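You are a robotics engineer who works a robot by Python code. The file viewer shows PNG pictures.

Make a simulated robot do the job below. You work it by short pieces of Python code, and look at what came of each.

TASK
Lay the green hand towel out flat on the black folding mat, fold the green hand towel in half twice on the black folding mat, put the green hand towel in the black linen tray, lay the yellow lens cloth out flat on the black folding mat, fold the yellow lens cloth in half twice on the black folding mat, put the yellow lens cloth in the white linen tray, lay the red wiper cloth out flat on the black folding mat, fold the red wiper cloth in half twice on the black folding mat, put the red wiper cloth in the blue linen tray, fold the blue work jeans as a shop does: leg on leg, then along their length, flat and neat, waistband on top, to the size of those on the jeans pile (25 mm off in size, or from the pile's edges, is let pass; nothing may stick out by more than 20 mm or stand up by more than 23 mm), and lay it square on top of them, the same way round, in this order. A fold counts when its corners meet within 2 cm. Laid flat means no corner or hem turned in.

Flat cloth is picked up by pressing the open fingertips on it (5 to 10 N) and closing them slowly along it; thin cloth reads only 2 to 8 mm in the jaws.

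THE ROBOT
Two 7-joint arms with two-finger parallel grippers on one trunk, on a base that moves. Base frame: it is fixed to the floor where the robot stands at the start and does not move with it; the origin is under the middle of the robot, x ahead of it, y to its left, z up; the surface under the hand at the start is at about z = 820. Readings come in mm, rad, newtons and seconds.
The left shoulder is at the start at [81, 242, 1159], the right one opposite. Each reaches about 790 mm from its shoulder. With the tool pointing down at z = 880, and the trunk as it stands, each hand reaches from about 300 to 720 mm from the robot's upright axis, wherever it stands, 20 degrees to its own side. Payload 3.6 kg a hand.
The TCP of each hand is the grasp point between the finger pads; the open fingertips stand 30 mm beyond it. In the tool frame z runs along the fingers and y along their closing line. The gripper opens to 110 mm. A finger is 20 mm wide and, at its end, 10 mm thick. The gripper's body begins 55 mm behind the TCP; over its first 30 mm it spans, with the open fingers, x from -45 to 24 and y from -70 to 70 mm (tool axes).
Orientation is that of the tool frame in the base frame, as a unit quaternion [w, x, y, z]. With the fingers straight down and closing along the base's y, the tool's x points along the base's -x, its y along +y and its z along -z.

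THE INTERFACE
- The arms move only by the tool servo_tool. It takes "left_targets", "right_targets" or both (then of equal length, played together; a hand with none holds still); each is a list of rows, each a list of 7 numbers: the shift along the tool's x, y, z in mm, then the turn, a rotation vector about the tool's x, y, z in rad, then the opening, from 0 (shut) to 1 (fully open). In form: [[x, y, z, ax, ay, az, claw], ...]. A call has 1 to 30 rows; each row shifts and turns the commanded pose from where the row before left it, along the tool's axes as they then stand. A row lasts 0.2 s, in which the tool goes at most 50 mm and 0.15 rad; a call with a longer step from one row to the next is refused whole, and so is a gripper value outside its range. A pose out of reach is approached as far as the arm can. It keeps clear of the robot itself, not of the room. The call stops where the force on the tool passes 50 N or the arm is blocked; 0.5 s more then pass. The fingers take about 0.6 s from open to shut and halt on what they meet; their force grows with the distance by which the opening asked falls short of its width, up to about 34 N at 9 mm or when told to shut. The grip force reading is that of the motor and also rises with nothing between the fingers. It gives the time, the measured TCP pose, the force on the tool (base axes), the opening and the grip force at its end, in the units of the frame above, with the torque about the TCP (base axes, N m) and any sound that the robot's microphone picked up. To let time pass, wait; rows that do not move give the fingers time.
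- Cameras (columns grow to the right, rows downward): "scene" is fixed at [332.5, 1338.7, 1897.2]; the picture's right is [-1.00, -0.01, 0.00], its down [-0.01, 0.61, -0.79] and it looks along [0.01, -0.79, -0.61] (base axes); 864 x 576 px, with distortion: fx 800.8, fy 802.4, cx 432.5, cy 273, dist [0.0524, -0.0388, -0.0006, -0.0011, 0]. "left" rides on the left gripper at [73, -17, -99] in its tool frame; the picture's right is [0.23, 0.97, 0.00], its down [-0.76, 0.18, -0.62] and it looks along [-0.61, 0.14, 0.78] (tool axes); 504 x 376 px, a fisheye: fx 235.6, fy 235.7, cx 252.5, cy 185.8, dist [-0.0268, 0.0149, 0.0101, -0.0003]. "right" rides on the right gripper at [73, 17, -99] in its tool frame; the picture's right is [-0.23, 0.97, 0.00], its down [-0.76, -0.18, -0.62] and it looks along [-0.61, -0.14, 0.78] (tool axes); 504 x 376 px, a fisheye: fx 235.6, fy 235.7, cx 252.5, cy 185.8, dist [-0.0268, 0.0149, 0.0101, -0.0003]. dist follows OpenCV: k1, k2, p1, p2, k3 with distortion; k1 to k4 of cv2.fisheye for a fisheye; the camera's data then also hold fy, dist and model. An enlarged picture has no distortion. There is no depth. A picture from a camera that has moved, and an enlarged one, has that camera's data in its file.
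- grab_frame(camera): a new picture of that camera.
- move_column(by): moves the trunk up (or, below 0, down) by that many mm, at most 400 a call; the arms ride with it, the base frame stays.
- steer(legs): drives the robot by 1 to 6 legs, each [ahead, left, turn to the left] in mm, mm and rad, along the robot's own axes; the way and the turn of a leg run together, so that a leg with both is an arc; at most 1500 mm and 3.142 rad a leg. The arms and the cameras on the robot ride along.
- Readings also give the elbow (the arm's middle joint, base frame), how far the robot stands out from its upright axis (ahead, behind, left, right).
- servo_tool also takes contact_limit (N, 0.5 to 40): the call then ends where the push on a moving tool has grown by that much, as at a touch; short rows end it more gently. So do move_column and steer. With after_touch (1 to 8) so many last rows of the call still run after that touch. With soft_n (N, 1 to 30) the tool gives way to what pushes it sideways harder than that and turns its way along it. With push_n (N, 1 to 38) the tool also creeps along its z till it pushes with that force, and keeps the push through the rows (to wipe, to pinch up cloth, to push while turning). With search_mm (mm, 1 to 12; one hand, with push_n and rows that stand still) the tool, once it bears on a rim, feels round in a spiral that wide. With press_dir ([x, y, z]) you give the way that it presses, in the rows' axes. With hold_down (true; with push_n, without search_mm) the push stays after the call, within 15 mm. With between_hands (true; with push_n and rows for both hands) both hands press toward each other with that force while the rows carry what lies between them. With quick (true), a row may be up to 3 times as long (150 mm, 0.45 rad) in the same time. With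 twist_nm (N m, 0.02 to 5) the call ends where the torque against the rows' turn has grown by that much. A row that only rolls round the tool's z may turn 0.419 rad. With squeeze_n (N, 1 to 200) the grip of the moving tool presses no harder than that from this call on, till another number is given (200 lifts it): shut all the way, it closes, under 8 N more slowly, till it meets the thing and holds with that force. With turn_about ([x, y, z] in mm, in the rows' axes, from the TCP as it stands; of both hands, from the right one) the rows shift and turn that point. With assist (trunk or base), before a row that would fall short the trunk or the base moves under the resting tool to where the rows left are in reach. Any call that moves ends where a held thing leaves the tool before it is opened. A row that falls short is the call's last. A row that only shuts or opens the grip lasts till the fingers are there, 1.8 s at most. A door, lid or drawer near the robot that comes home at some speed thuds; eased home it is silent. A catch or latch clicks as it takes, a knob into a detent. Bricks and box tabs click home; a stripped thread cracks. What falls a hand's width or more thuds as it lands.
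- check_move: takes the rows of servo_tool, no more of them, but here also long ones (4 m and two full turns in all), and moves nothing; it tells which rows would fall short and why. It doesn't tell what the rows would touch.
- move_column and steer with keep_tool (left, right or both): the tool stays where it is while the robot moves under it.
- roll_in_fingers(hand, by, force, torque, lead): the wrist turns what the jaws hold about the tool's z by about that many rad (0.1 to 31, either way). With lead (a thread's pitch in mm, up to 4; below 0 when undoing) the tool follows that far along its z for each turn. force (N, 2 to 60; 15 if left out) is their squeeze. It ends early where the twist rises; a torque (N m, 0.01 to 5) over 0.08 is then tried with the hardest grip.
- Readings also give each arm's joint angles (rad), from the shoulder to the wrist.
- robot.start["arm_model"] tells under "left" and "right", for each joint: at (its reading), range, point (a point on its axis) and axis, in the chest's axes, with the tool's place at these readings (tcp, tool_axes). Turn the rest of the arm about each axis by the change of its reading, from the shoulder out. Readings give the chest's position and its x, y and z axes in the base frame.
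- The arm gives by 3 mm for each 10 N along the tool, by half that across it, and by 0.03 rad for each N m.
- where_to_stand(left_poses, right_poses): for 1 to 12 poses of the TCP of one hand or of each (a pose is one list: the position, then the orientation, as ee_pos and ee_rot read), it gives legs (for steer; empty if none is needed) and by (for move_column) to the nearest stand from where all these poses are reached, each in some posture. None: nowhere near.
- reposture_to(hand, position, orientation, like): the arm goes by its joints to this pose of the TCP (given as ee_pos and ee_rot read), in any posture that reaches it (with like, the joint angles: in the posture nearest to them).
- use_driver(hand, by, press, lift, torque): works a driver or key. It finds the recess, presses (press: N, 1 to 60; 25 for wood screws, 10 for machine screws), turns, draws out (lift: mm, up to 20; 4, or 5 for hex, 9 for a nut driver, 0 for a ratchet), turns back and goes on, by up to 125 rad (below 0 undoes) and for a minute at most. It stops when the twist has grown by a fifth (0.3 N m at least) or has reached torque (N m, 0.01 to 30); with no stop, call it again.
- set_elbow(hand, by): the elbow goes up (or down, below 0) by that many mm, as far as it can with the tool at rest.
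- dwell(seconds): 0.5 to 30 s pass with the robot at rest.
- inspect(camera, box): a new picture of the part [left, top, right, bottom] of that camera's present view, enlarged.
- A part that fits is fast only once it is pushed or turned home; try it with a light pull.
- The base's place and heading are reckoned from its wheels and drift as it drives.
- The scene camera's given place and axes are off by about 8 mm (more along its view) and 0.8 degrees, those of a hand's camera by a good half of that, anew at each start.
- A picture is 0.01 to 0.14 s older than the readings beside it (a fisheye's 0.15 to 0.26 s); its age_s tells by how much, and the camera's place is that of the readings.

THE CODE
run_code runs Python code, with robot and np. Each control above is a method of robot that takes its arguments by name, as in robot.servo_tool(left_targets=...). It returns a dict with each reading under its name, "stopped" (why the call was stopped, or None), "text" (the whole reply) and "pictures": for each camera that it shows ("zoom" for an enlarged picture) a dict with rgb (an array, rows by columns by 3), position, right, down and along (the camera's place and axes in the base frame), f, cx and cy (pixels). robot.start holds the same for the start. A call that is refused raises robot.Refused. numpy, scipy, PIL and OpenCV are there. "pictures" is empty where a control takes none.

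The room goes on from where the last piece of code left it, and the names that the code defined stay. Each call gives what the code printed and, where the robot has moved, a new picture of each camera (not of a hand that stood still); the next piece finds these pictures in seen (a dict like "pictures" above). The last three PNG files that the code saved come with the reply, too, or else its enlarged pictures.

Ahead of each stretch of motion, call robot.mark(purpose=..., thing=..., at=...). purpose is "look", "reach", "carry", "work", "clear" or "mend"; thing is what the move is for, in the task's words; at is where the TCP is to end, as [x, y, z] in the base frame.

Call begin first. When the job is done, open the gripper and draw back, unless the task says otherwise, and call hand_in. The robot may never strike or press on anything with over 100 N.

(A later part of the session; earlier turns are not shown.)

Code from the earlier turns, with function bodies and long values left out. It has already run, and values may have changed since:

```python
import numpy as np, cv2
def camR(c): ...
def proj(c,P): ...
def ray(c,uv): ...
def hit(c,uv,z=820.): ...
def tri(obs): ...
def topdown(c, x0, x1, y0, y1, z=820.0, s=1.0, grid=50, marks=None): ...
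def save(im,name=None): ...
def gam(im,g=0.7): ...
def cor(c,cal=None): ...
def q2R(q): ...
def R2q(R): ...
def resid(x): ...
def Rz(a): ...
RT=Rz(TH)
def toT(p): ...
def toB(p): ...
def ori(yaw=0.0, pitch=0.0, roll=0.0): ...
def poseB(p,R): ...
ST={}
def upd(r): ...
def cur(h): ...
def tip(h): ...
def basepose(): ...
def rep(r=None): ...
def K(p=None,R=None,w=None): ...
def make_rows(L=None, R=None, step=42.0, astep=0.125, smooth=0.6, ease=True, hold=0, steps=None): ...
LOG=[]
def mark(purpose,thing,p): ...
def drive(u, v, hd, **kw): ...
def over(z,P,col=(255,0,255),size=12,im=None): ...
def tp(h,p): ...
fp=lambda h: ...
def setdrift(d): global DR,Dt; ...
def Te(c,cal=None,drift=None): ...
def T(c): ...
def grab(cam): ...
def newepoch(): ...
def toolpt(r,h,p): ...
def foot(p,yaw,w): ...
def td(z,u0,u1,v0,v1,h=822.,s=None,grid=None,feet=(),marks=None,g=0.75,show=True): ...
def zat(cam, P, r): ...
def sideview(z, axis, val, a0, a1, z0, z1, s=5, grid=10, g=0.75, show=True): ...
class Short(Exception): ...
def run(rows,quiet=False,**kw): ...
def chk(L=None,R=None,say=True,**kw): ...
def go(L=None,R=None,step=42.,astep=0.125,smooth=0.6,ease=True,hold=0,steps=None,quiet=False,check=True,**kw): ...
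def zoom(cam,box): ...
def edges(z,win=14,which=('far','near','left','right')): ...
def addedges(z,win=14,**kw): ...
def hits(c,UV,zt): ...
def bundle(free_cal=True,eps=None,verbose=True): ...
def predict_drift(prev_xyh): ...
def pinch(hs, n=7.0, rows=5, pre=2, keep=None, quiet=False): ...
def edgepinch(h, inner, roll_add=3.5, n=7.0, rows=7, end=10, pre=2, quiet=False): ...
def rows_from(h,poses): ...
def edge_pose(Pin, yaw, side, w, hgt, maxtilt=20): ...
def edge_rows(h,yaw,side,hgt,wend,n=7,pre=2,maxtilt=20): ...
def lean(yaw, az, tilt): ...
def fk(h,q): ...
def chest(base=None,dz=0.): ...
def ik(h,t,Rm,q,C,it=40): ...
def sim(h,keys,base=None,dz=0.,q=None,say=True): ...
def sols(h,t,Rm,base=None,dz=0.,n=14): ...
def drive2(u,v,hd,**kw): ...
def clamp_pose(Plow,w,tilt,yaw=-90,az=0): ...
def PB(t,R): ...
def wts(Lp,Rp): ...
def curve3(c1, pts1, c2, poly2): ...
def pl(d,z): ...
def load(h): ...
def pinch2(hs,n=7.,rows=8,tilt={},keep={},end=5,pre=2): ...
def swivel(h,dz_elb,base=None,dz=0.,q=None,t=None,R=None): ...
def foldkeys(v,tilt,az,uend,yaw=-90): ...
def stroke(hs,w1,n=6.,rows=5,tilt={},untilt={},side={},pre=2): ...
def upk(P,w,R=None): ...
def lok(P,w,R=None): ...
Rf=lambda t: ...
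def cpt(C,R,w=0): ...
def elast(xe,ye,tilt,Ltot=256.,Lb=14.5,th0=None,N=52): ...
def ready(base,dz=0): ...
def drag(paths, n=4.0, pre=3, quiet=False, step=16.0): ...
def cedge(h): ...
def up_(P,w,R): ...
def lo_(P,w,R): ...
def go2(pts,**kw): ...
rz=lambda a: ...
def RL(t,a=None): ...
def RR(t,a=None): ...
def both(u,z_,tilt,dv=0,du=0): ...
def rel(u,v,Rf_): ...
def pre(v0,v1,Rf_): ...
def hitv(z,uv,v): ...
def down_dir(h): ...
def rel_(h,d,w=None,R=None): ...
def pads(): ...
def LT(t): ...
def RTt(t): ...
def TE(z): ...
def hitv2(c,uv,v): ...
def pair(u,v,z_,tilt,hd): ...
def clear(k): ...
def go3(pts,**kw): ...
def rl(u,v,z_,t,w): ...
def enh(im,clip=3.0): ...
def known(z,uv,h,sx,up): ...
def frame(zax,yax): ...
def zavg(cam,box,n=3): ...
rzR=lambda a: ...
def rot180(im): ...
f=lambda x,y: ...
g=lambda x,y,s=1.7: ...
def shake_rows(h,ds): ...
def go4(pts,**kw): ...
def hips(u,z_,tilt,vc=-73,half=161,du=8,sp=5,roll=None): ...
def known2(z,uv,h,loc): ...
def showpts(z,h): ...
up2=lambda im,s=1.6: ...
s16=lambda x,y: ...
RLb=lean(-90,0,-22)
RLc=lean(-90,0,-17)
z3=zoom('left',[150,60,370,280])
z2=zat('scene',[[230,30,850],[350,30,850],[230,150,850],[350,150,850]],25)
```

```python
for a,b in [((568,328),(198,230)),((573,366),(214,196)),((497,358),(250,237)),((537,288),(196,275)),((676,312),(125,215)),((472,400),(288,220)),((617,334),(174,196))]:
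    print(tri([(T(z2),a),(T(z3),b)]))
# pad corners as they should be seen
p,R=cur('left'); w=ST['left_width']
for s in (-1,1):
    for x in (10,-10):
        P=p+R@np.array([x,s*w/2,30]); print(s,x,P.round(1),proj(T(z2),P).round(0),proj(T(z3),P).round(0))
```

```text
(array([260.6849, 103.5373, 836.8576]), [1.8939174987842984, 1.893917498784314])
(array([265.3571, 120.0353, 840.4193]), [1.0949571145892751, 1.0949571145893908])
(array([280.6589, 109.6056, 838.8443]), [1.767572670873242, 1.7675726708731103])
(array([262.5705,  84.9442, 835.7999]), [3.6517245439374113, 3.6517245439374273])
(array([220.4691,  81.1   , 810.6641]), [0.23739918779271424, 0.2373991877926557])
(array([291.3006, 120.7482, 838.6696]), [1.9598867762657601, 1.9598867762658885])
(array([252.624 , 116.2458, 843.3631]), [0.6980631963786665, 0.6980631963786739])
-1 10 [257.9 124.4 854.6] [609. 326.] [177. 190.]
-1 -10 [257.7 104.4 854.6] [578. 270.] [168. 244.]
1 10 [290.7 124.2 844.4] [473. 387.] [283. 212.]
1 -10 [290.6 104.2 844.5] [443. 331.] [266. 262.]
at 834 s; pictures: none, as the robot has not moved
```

```python
Pf=np.array([291.,116.,845.])
def kfar(t,w,Pf=Pf):
    R=lean(-90,0,t); y=R[:,1]*np.sign(R[0,1]); return K(Pf-y*w/2,R,w)
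mark('reach','blue work jeans',Pf)
go(L=[kfar(-4,46),kfar(9,46)],step=15,smooth=0)
pads()
z3=zoom('left',[150,60,370,280]); save(gam(z3['rgb'],.8))
z2=zat('scene',[[230,30,850],[350,30,850],[230,150,850],[350,150,850]],25); save(gam(z2['rgb'],.8))
```

```text
L tip [268.3 116.7 840.9] z-ax [ 0.16  0.   -0.99] yaw -90 w 46.2 F [ 0.  -0.2  1.4] grip 0.1 elb [  31.  322. 1024.]
R tip [ 288.8 -232.5  841.1] z-ax [-0.34  0.   -0.94] yaw 90 w 2.2 F [ 0.8 -0.6 -0.1] grip 33.6 elb [ 119. -390. 1075.]
t 835.3 base [-178.15   -77.525   -0.013]
left lo [245.5 116.6 837.2] up [291.1 116.7 844.6]
right lo [ 289.9 -232.5  840.7] up [ 287.8 -232.5  841.5]
at 835 s; pictures: scene, left, v727.png, v728.png
```

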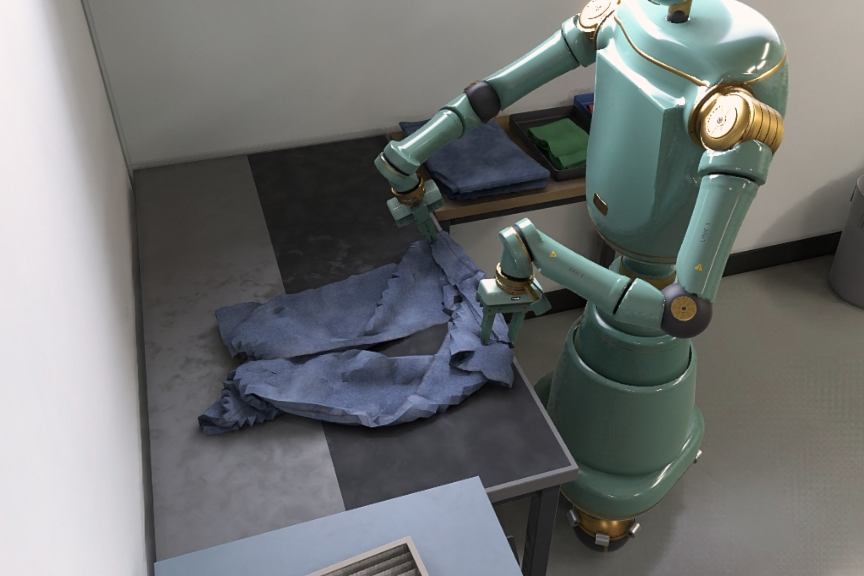

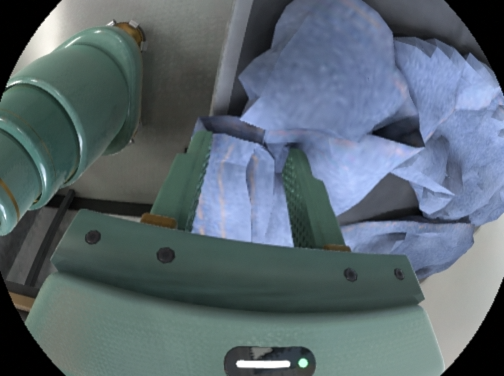

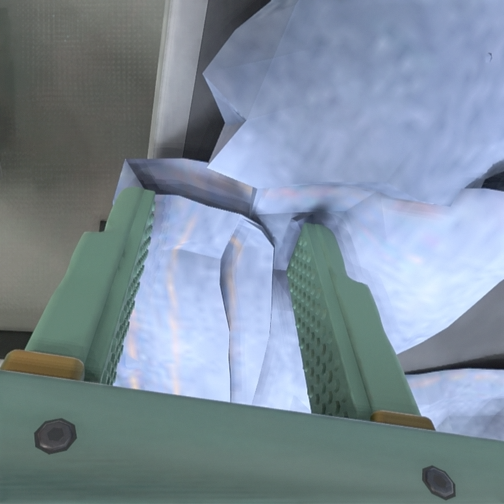

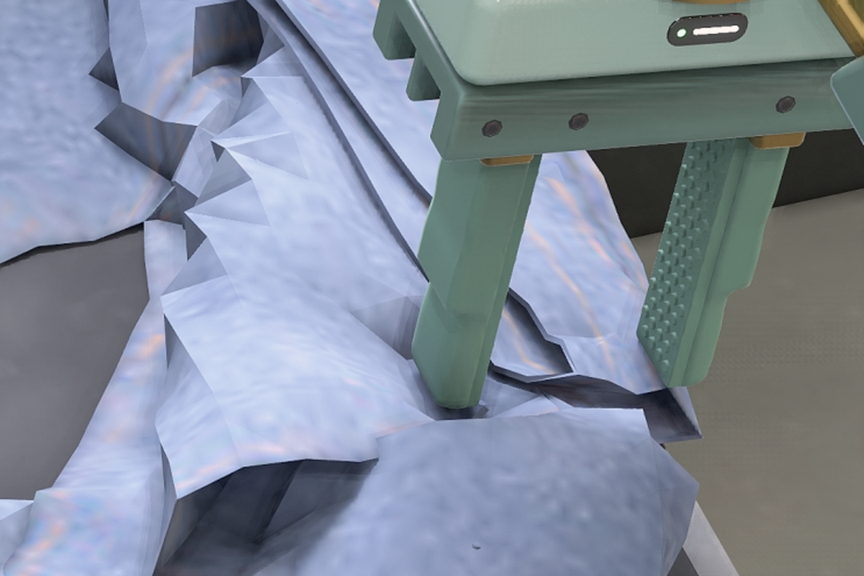

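```python
poses=[(k[0],k[1],k[2]) for k in [kfar(12,44),kfar(14,38),kfar(15,31),kfar(15,24),kfar(14,17),kfar(12,11)]]
k=kfar(11,6); poses+=[(k[0],k[1],3),(k[0],k[1],0),(k[0],k[1],0)]
r=run({'left_targets':rows_from('left',poses)})
z3=zoom('left',[150,60,370,280]); save(gam(z3['rgb'],.8))
z2=zat('scene',[[230,30,850],[350,30,850],[230,150,850],[350,150,850]],25); save(gam(z2['rgb'],.8))
```

```text
L tip [289.1 116.8 843.7] z-ax [ 0.19 -0.   -0.98] yaw -90 w 1.8 F [-0.8 -0.2  0.1] grip 34.3 elb [  41.  316. 1024.]
R tip [ 288.7 -232.5  841.1] z-ax [-0.34  0.   -0.94] yaw 90 w 2.2 F [0.3 0.2 0.8] grip 33.5 elb [ 119. -390. 1075.]
t 837.7 base [-178.15   -77.525   -0.013]
at 838 s; pictures: scene, left, v729.png, v730.png
```

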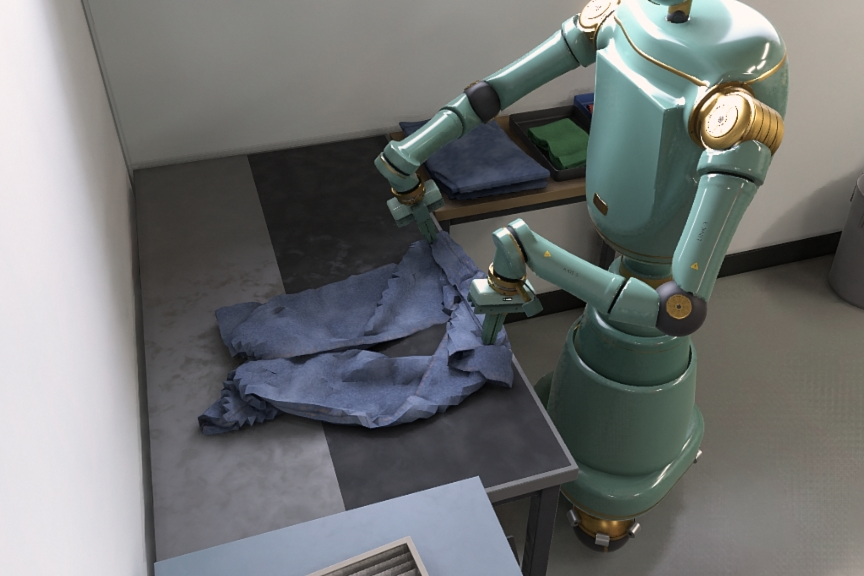

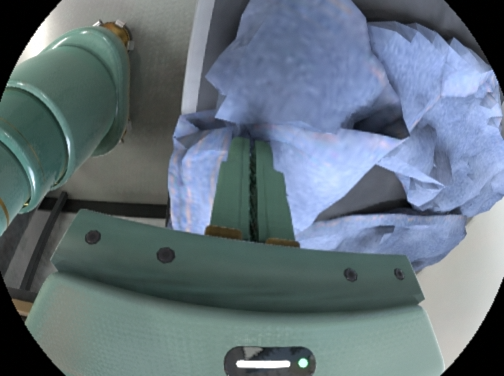

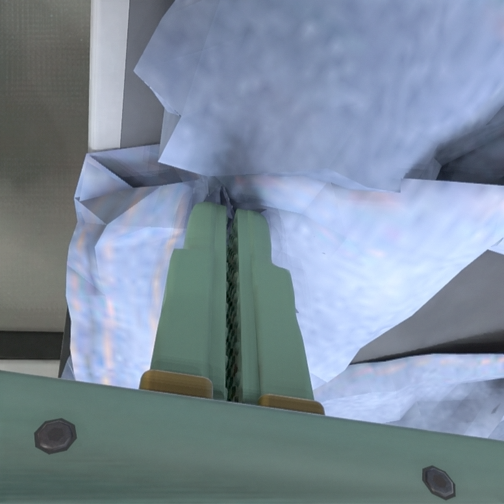

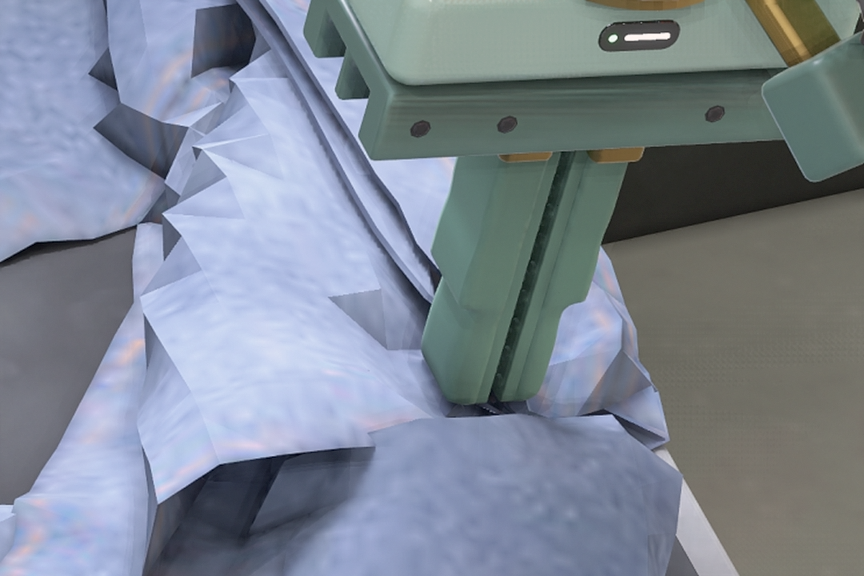

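```python
mark('work','blue work jeans',(270,116,905))
go(L=[K((286,117,865),lean(-90,0,8)),K((270,117,905),lean(-90,0,5))],R=[K((284,-232,863),lean(90,0,-12)),K((268,-232,903),lean(90,0,0))],step=22)
z3=zoom('left',[150,60,370,280]); save(gam(z3['rgb'],.8))
z1=zoom('right',[150,60,370,280]); save(gam(z1['rgb'],.8))
z2=zat('scene',[[230,-250,850],[350,-250,850],[230,150,850],[350,150,900]],25); save(gam(z2['rgb'],.8))
```

```text
L tip [268.8 115.8 904.8] z-ax [ 0.09 -0.   -1.  ] yaw -90 w 1.8 F [ 0.1 -0.9 -0.2] grip 33.9 elb [  66.  327. 1057.]
R tip [ 266.8 -232.6  903.1] z-ax [ 0. -0. -1.] yaw 90 w 2.2 F [-0.4  0.1 -0.6] grip 33.3 elb [  93. -460. 1081.]
t 839.3 base [-178.15   -77.525   -0.013]
at 839 s; pictures: scene, right, left, v731.png, v732.png, v733.png
```

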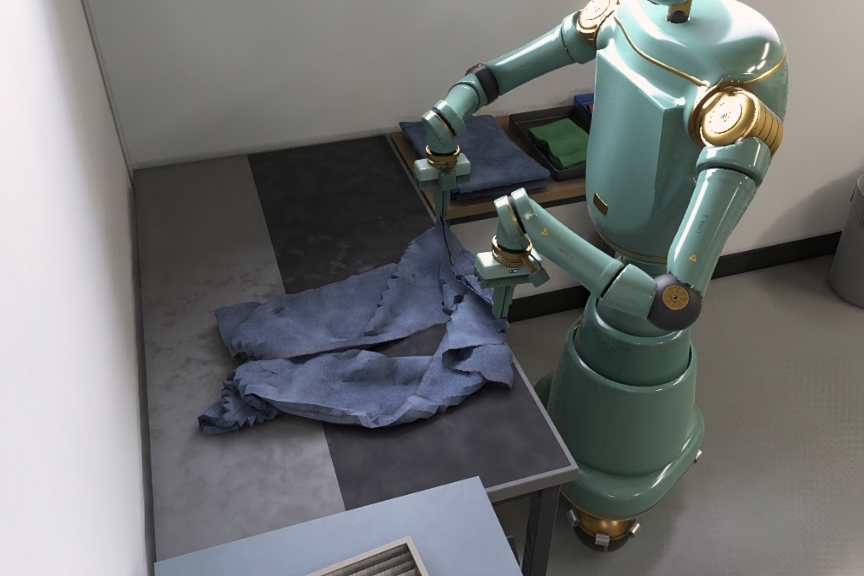

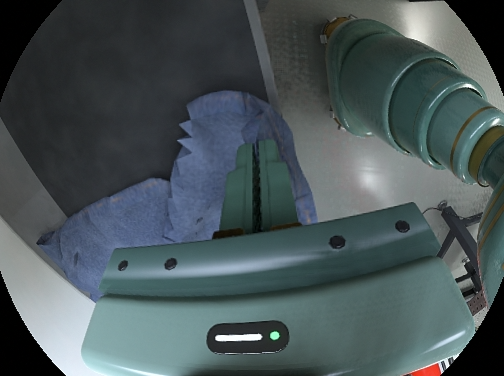

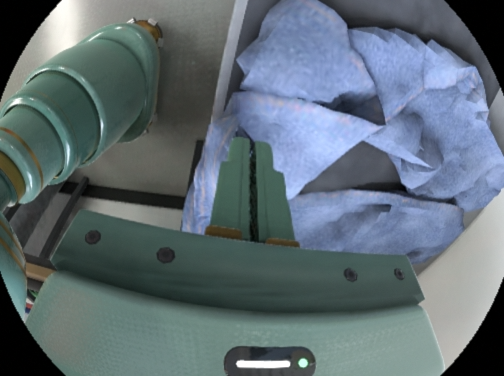

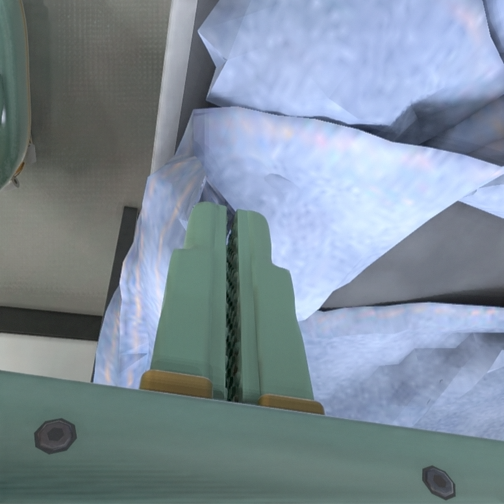

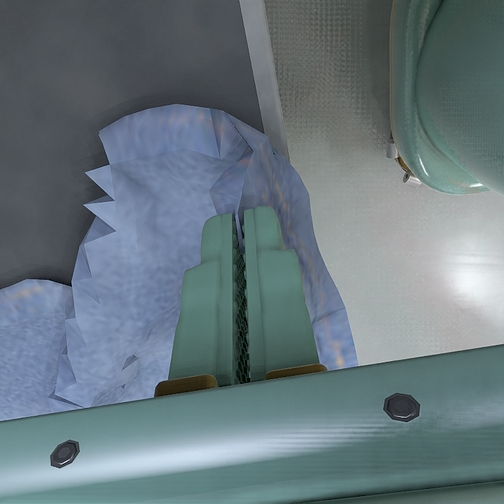

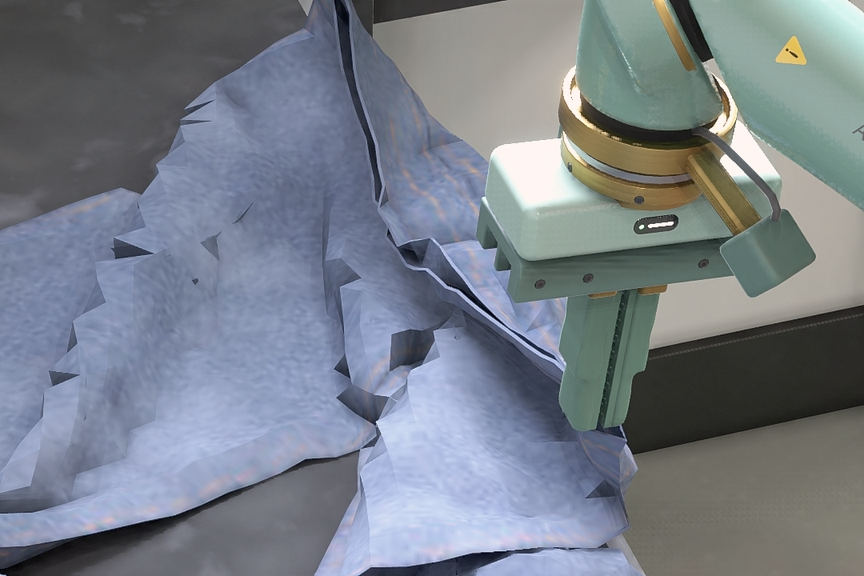

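```python
z3=zoom('left',[205,95,295,185]); save(enh(gam(z3['rgb'],.9),1.5))
z2=zat('scene',[tip('left')+[0,0,-25]],45); save(enh(gam(z2['rgb'],.9),1.5))
z4=zat('scene',[tip('right')+[0,0,-20]],45); save(enh(gam(z4['rgb'],.9),1.5))
```

```text
at 839 s; pictures: v734.png, v735.png, v736.png
```

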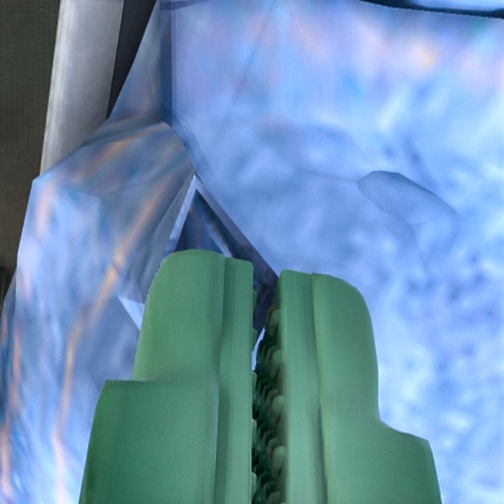

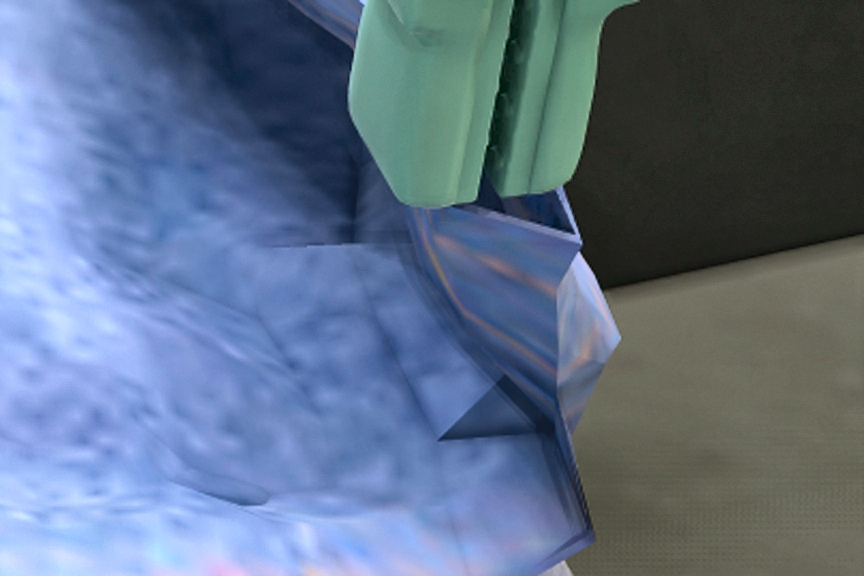

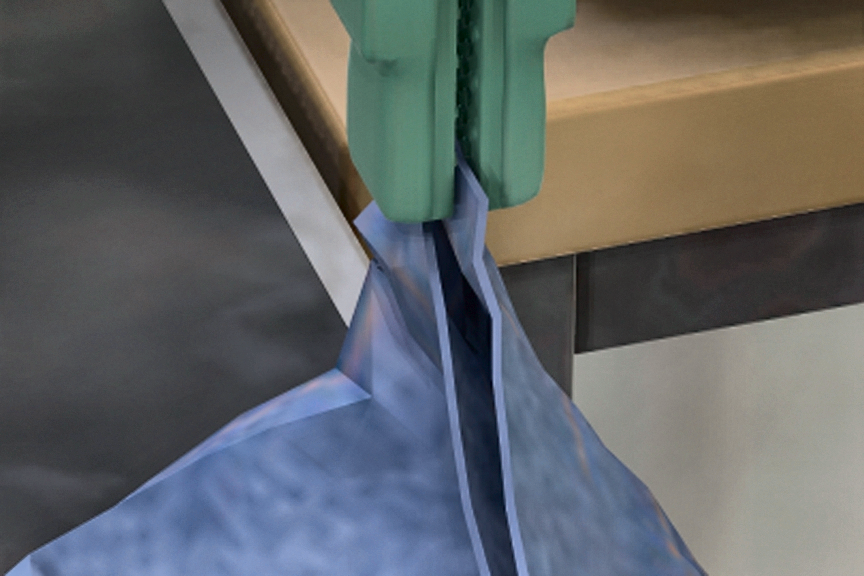

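```python
np.set_printoptions(suppress=True,precision=3)
print(RL(60),'\n',RR(60),'\n',lean(-90,0,60))
print(hips(300,1200,60))
print(ST['chest position'],ST['trunk travel'] if 'trunk travel' in ST else [k for k in ST])
for dz,zz,uu,tt in [(0,1300,400,50),(0,1400,400,70),(390,1700,400,70),(390,1920,400,90),(390,1920,500,90),(390,1920,580,95)]:
    for h,v,f in (('left',122,RL),('right',-240,RR)):
        ks=[K((330,v,1100+dz),f(25)),K((uu,v,zz),f(tt))]
        q,ok=sim(h,ks,dz=dz,say=False); print(dz,zz,uu,tt,h,ok,q.round(2))
```

```text
[[ 0.259  0.483  0.837]
 [ 0.966 -0.129 -0.224]
 [ 0.     0.866 -0.5  ]] 
 [[ 0.259 -0.483  0.837]
 [-0.966 -0.129  0.224]
 [ 0.    -0.866 -0.5  ]] 
 [[-0.     0.5    0.866]
 [ 1.     0.     0.   ]
 [-0.     0.866 -0.5  ]]
((array([ 308.,   88., 1200.]), array([[ 0.214, -0.458,  0.863],
       [-0.841, -0.536, -0.075],
       [ 0.497, -0.709, -0.5  ]]), 0), (array([ 292., -234., 1200.]), array([[ 0.087, -0.498,  0.863],
       [-0.996, -0.044,  0.075],
       [ 0.   , -0.866, -0.5  ]]), 0))
[-104.9, -153.8, 1252.6] ['stopped', 'text', 'time_s', 'left_ee_pos', 'left_ee_rot', 'left_contact_force', 'left_torque', 'left_width', 'left_finger_force', 'left_joint angles', 'left_elbow', 'right_ee_pos', 'right_ee_rot', 'right_contact_force', 'right_torque', 'right_width', 'right_finger_force', 'right_joint angles', 'right_elbow', 'trunk travel left (down, up)', 'robot x, y, heading', 'stands out', 'chest position', 'chest axes', 'arm_model', "right joints allow a turn about the tool's z of", 'left_mean force', 'right_mean force', "left joints allow a turn about the tool's z of", 'right hand out of reach, approached as far as the arm can', 'cut short', 'stopped in row 5 (right hand)', 'stopped in row 6 (right hand)']
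0 1300 400 50 left True [ 1.39  0.51 -0.46  1.87  1.76 -2.4  -0.16]
0 1300 400 50 right True [ 1.48  0.5  -0.63  1.84  1.71 -2.25 -0.16]
0 1400 400 70 left True [ 1.42  0.4  -0.3   1.93  1.46 -2.24 -0.38]
0 1400 400 70 right True [ 1.5   0.44 -0.48  1.9   1.43 -2.09 -0.33]
390 1700 400 70 left True [ 1.09  0.42 -0.3   1.96  1.21 -1.95 -0.58]
390 1700 400 70 right True [ 1.19  0.48 -0.51  1.94  1.19 -1.82 -0.48]
390 1920 400 90 left True [ 1.51  0.3  -0.26  1.67  1.06 -1.77 -0.77]
390 1920 400 90 right True [ 1.57  0.33 -0.43  1.64  1.06 -1.66 -0.67]
390 1920 500 90 left True [ 1.6   0.23 -0.32  1.21  0.9  -1.34 -1.08]
390 1920 500 90 right True [ 1.65  0.23 -0.47  1.17  0.91 -1.26 -1.  ]
390 1920 580 95 left True [ 1.76  0.14 -0.35  0.65  0.85 -0.82 -1.48]
390 1920 580 95 right True [ 1.81  0.09 -0.5   0.55  0.89 -0.73 -1.43]
at 839 s; pictures: none, as the robot has not moved
```

```python
def LR(u,z,t,vl,vr,a=15):
    return K((u,vl,z),RL(t,a*min(t/40,1))),K((u,vr,z),RR(t,a*min(t/40,1)))
print(RL(20,7.5)[:,2],RL(20,0)[:,2])
def goLR(pts,**kw):
    ks=[LR(*p) for p in pts]
    return go(L=[k[0] for k in ks],R=[k[1] for k in ks],**kw)
mark('work','blue work jeans',(400,121,1300))
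goLR([(285,980,8,118,-234),(330,1120,25,120,-236),(400,1300,50,121,-237)],steps=[28,36,40],hold=2)
print(load('left'),load('right'))
```

```text
[ 0.339 -0.045 -0.94 ] [ 0.342  0.    -0.94 ]
L tip [ 401.   120.9 1300.3] z-ax [ 0.74 -0.2  -0.64] yaw -105 w 1.8 F [ 0.2 -0.5 -2.1] grip 34.2 elb [ 155.  310. 1208.]
R tip [ 401.3 -236.8 1301.3] z-ax [ 0.74  0.2  -0.64] yaw 105 w 2.1 F [ 0.9  0.2 -2.9] grip 34.1 elb [ 157. -444. 1222.]
t 842.4 base [-178.15   -77.525   -0.013]
left Fz -2.1 torque [0.019 0.044 0.03 ] centre of load along +y -61 mm y-axis [ 0.622 -0.166  0.765]
right Fz -2.9 torque [0.007 0.02  0.031] centre of load along +y 23 mm y-axis [-0.622 -0.168 -0.765]
-60.92346181747018 23.07335926494188
at 843 s; pictures: scene, right, left
```

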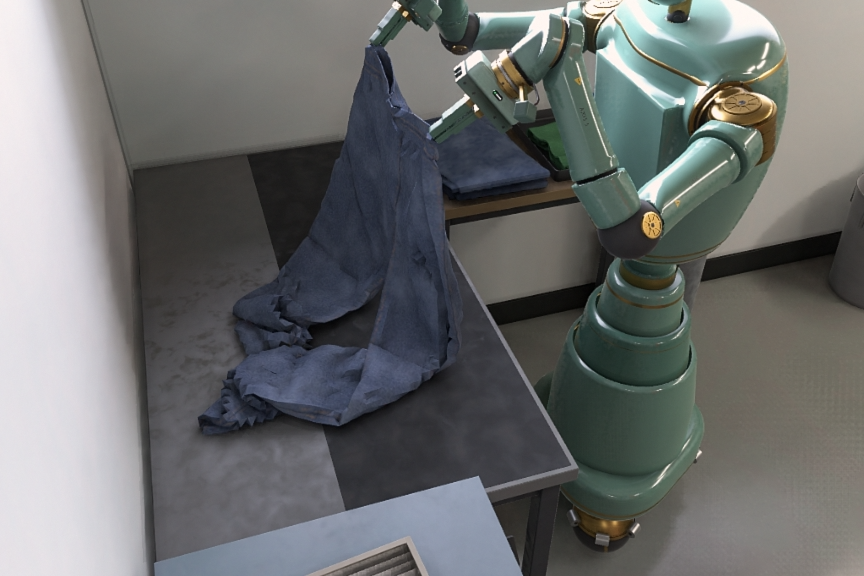

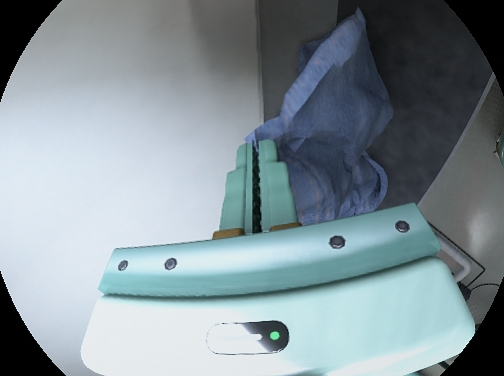

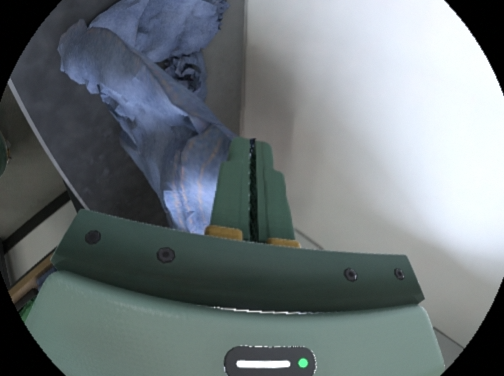

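```python
z2=zoom('scene',[300,20,520,240]); save(gam(z2['rgb'],.6))
z3=zoom('left',[160,80,320,240]); save(gam(z3['rgb'],.7))
z1=zoom('right',[200,80,360,240]); save(gam(z1['rgb'],.7))
```

```text
at 845 s; pictures: v737.png, v738.png, v739.png
```

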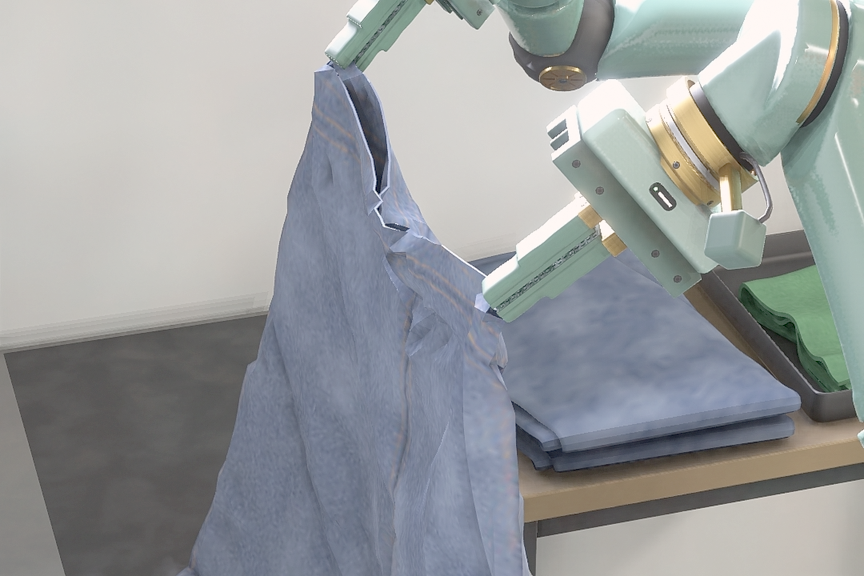

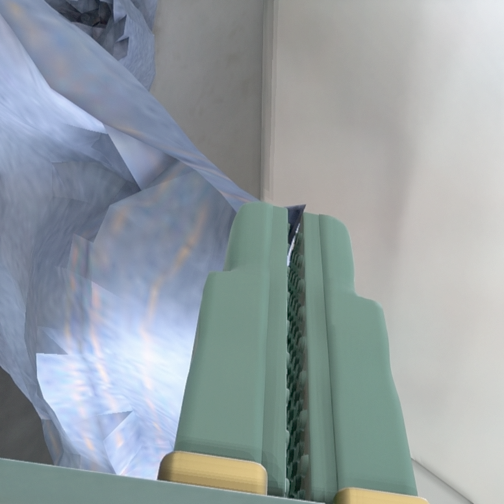

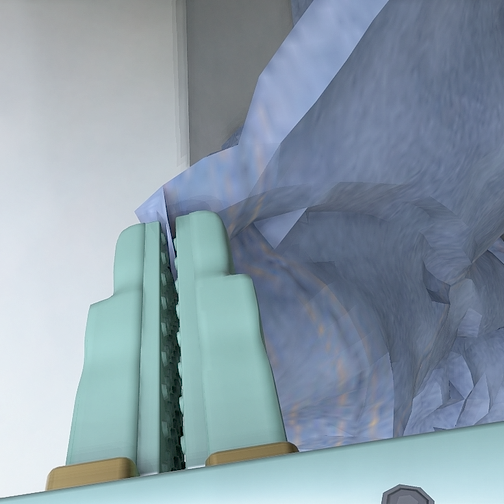

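```python
mark('work','blue work jeans',(420,127,1370))
goLR([(420,1370,62,127,-243)],step=25,hold=3)
print(RT.T@np.array(ST['left_mean force']),RT.T@np.array(ST['right_mean force']))
z2=zoom('scene',[290,0,510,220]); save(gam(z2['rgb'],.6))
```

```text
L tip [ 419.5  126.5 1369.4] z-ax [ 0.85 -0.23 -0.47] yaw -105 w 1.8 F [ 0.8 -1.6 -2.1] grip 34.7 elb [ 168.  291. 1216.]
R tip [ 419.6 -243.  1368.6] z-ax [ 0.85  0.24 -0.47] yaw 105 w 2.1 F [-0.3  1.5 -2.5] grip 33.7 elb [ 166. -432. 1229.]
t 846.3 base [-178.15   -77.525   -0.013]
[-0.392 -1.06  -1.61 ] [ 0.302  1.45  -2.19 ]
at 847 s; pictures: scene, right, left, v740.png
```

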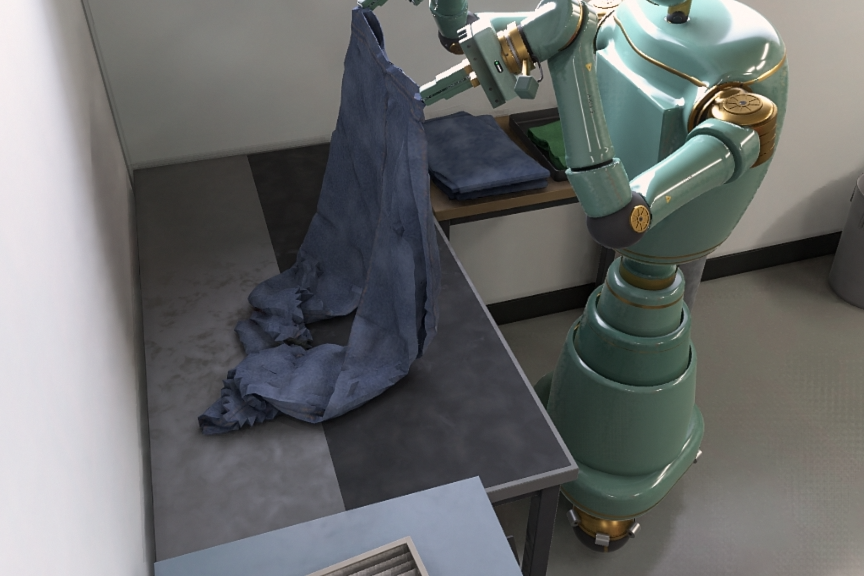

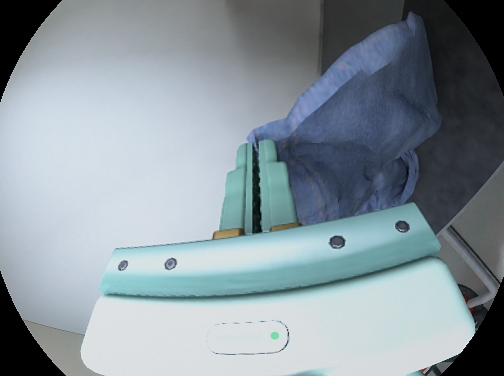

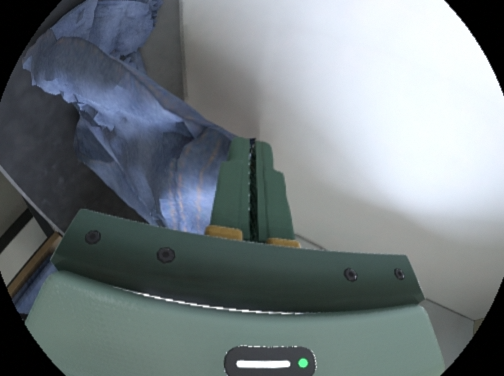

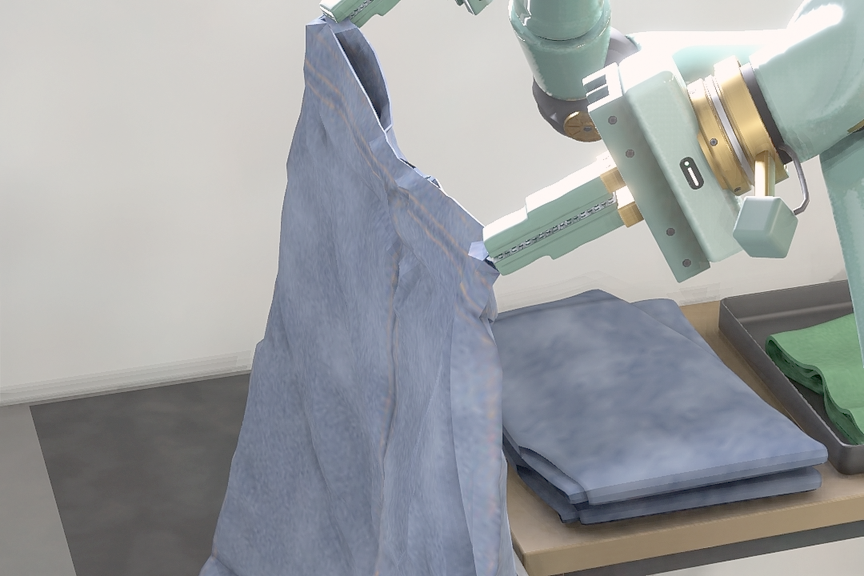

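```python
print(ST['trunk travel left (down, up)'])
mark('work','blue work jeans',(430,129,1930))
r=upd(robot.move_column(by=385)); rep(r)
print(ST['trunk travel left (down, up)'])
```

```text
[-365.0, 398.0]
L tip [ 420.3  126.2 1753. ] z-ax [ 0.85 -0.23 -0.47] yaw -105 w 1.8 F [ 0.6 -2.7 -3. ] grip 33.9 elb [ 107.  338. 1648.]
R tip [ 420.3 -241.8 1752.4] z-ax [ 0.85  0.24 -0.47] yaw 105 w 2.1 F [-0.1  1.1 -2.3] grip 34.5 elb [ 114. -469. 1656.]
t 852.4 base [-178.15   -77.525   -0.013]
[-750.0, 13.0]
at 853 s; pictures: scene, right, left
```

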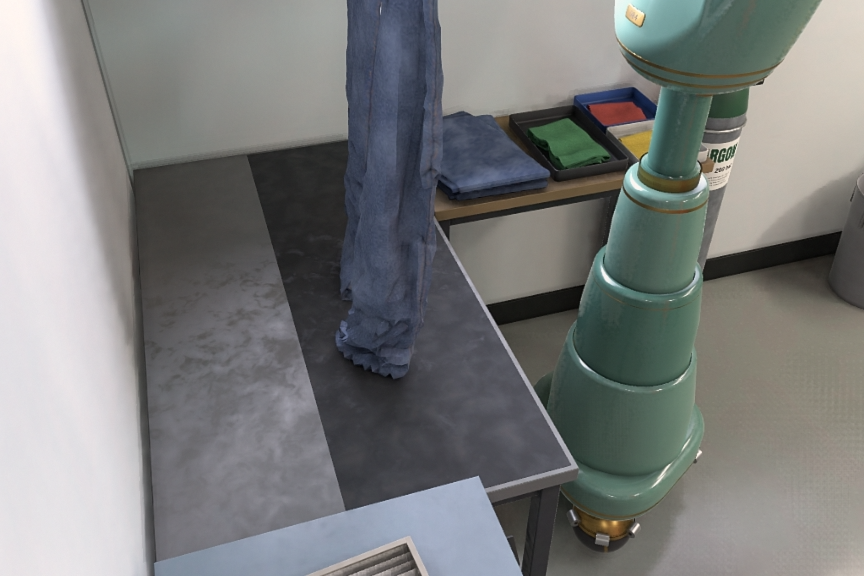

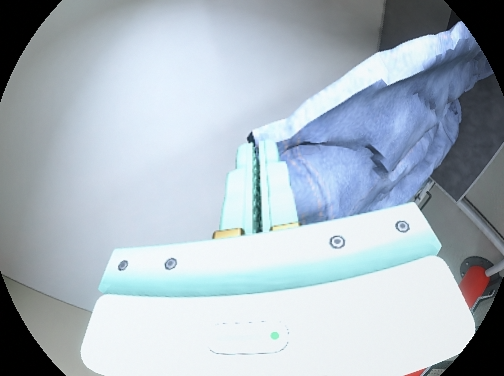

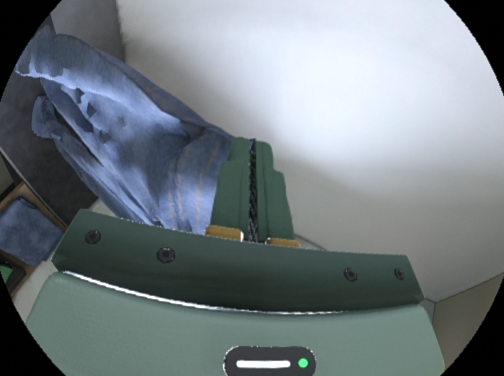

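```python
goLR([(430,1935,80,129,-246)],step=36,hold=3)
print(RT.T@np.array(ST['left_mean force']),RT.T@np.array(ST['right_mean force']))
z2=zoom('scene',[200,0,620,380]); save(gam(z2['rgb'],.55))
z3=zoom('left',[0,0,280,260]); save(gam(z3['rgb'],.8))
z1=zoom('right',[230,0,504,260]); save(gam(z1['rgb'],.9))
```

```text
L tip [ 430.4  127.5 1935.8] z-ax [ 0.95 -0.26 -0.18] yaw -106 w 1.8 F [ 0.7 -1.8 -3.7] grip 33.8 elb [ 116.  296. 1728.]
R tip [ 428.5 -246.1 1935.4] z-ax [ 0.95  0.25 -0.18] yaw 105 w 2.1 F [ 1.   2.3 -3. ] grip 33.5 elb [ 115. -425. 1736.]
t 856.9 base [-178.15   -77.525   -0.013]
[-0.055 -1.935 -2.77 ] [ 0.044  2.182 -2.81 ]
at 859 s; pictures: scene, right, left, v741.png, v742.png, v743.png
```

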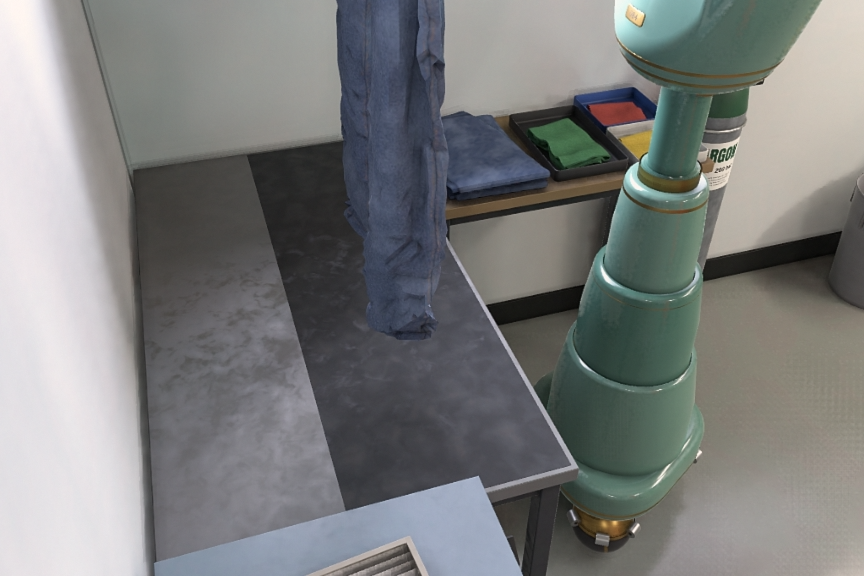

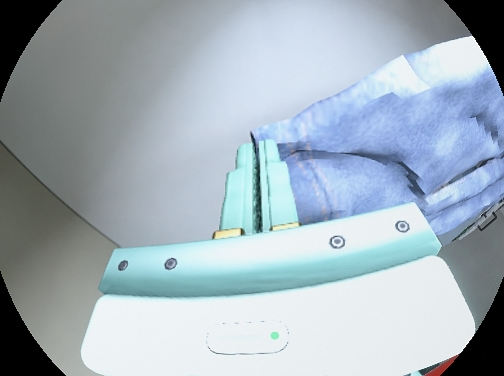

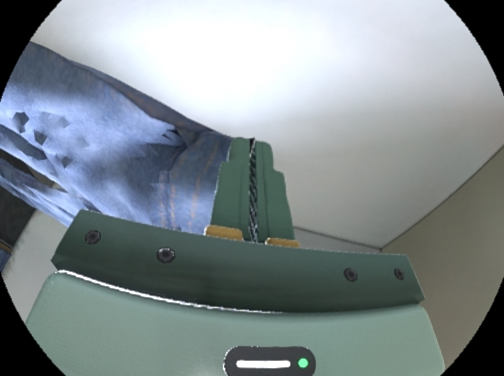

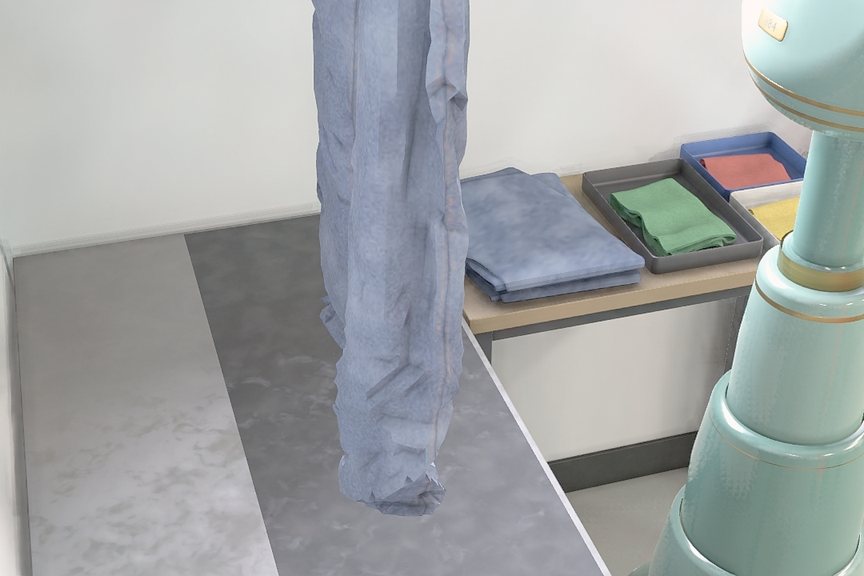

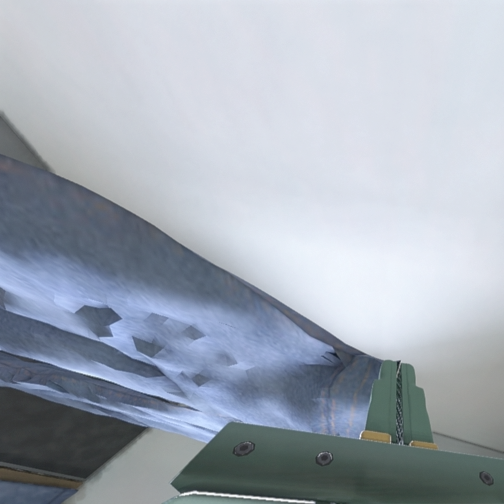

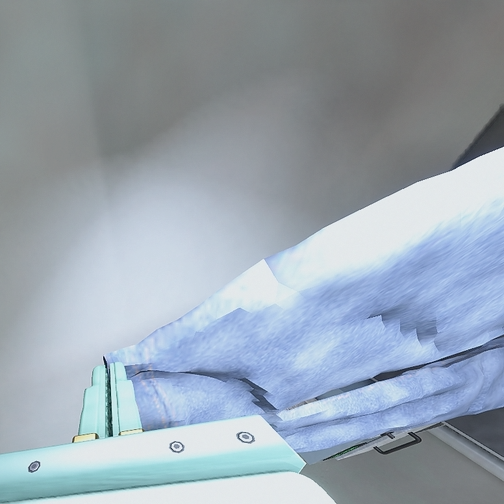

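```python
z2=zoom('scene',[320,170,480,350]); save(enh(gam(z2['rgb'],.6),2))
try: print(shake_rows('left',[[10,0,0]]))
except Exception as e: print('e1',e)
try: print(shake_rows('left',[10]))
except Exception as e: print('e2',e)
print([l[:200] for l in LOG if 'quick' in l][:2])
```

```text
[[2.6264244747278864, 1.7424642402966486, 9.490295719830748, 0, 0, 0, 0]]
e2 matmul: Input operand 1 does not have enough dimensions (has 0, gufunc core with signature (n?,k),(k,m?)->(n?,m?) requires 1)
[]
at 861 s; pictures: v744.png
```

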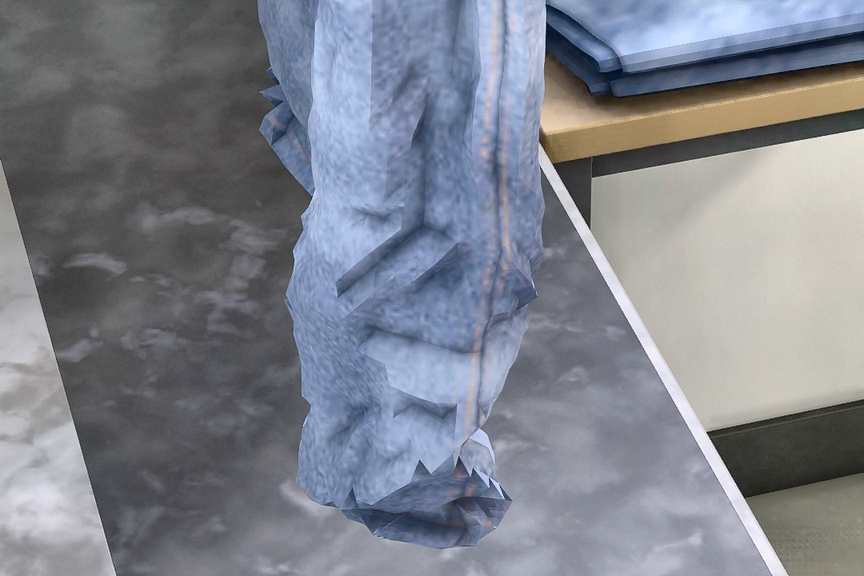

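```python
A=58
ds=[[A*.7,0,0],[-A*.7,0,0],[-A,0,0],[A,0,0],[A,0,0],[-A,0,0],[-A,0,0],[A,0,0],[A*.7,0,0],[-A*.7,0,0],[-A*.3,0,0],[A*.3,0,0],[0,0,0]]
mark('work','blue work jeans',tip('left'))
r=run({'left_targets':shake_rows('left',ds),'right_targets':shake_rows('right',ds)},quick=True)
r=upd(robot.dwell(seconds=2.0)); rep(r)
z2=zoom('scene',[200,0,620,380]); save(gam(z2['rgb'],.55))
z2=zoom('scene',[320,170,480,370]); save(enh(gam(z2['rgb'],.6),2))
```

```text
L tip [ 425.8  129.5 1937.3] z-ax [ 0.95 -0.26 -0.18] yaw -106 w 1.8 F [-0.8 -2.4 -3.3] grip 34.1 elb [ 120.  291. 1729.]
R tip [ 424.6 -245.2 1936.5] z-ax [ 0.95  0.25 -0.17] yaw 106 w 2.1 F [-0.8  2.3 -2.8] grip 33.7 elb [ 117. -422. 1732.]
t 864.8 base [-178.056  -77.56    -0.013]
L tip [ 430.7  129.2 1935.6] z-ax [ 0.95 -0.25 -0.18] yaw -106 w 1.8 F [-0.6 -2.9 -3.5] grip 33.3 elb [ 120.  291. 1729.]
R tip [ 428.9 -245.9 1937.1] z-ax [ 0.95  0.25 -0.17] yaw 105 w 2.1 F [-0.6  2.7 -3.7] grip 34.3 elb [ 117. -422. 1732.]
t 867.0 base [-178.185  -77.618   -0.013]
at 868 s; pictures: scene, v745.png, v746.png
```

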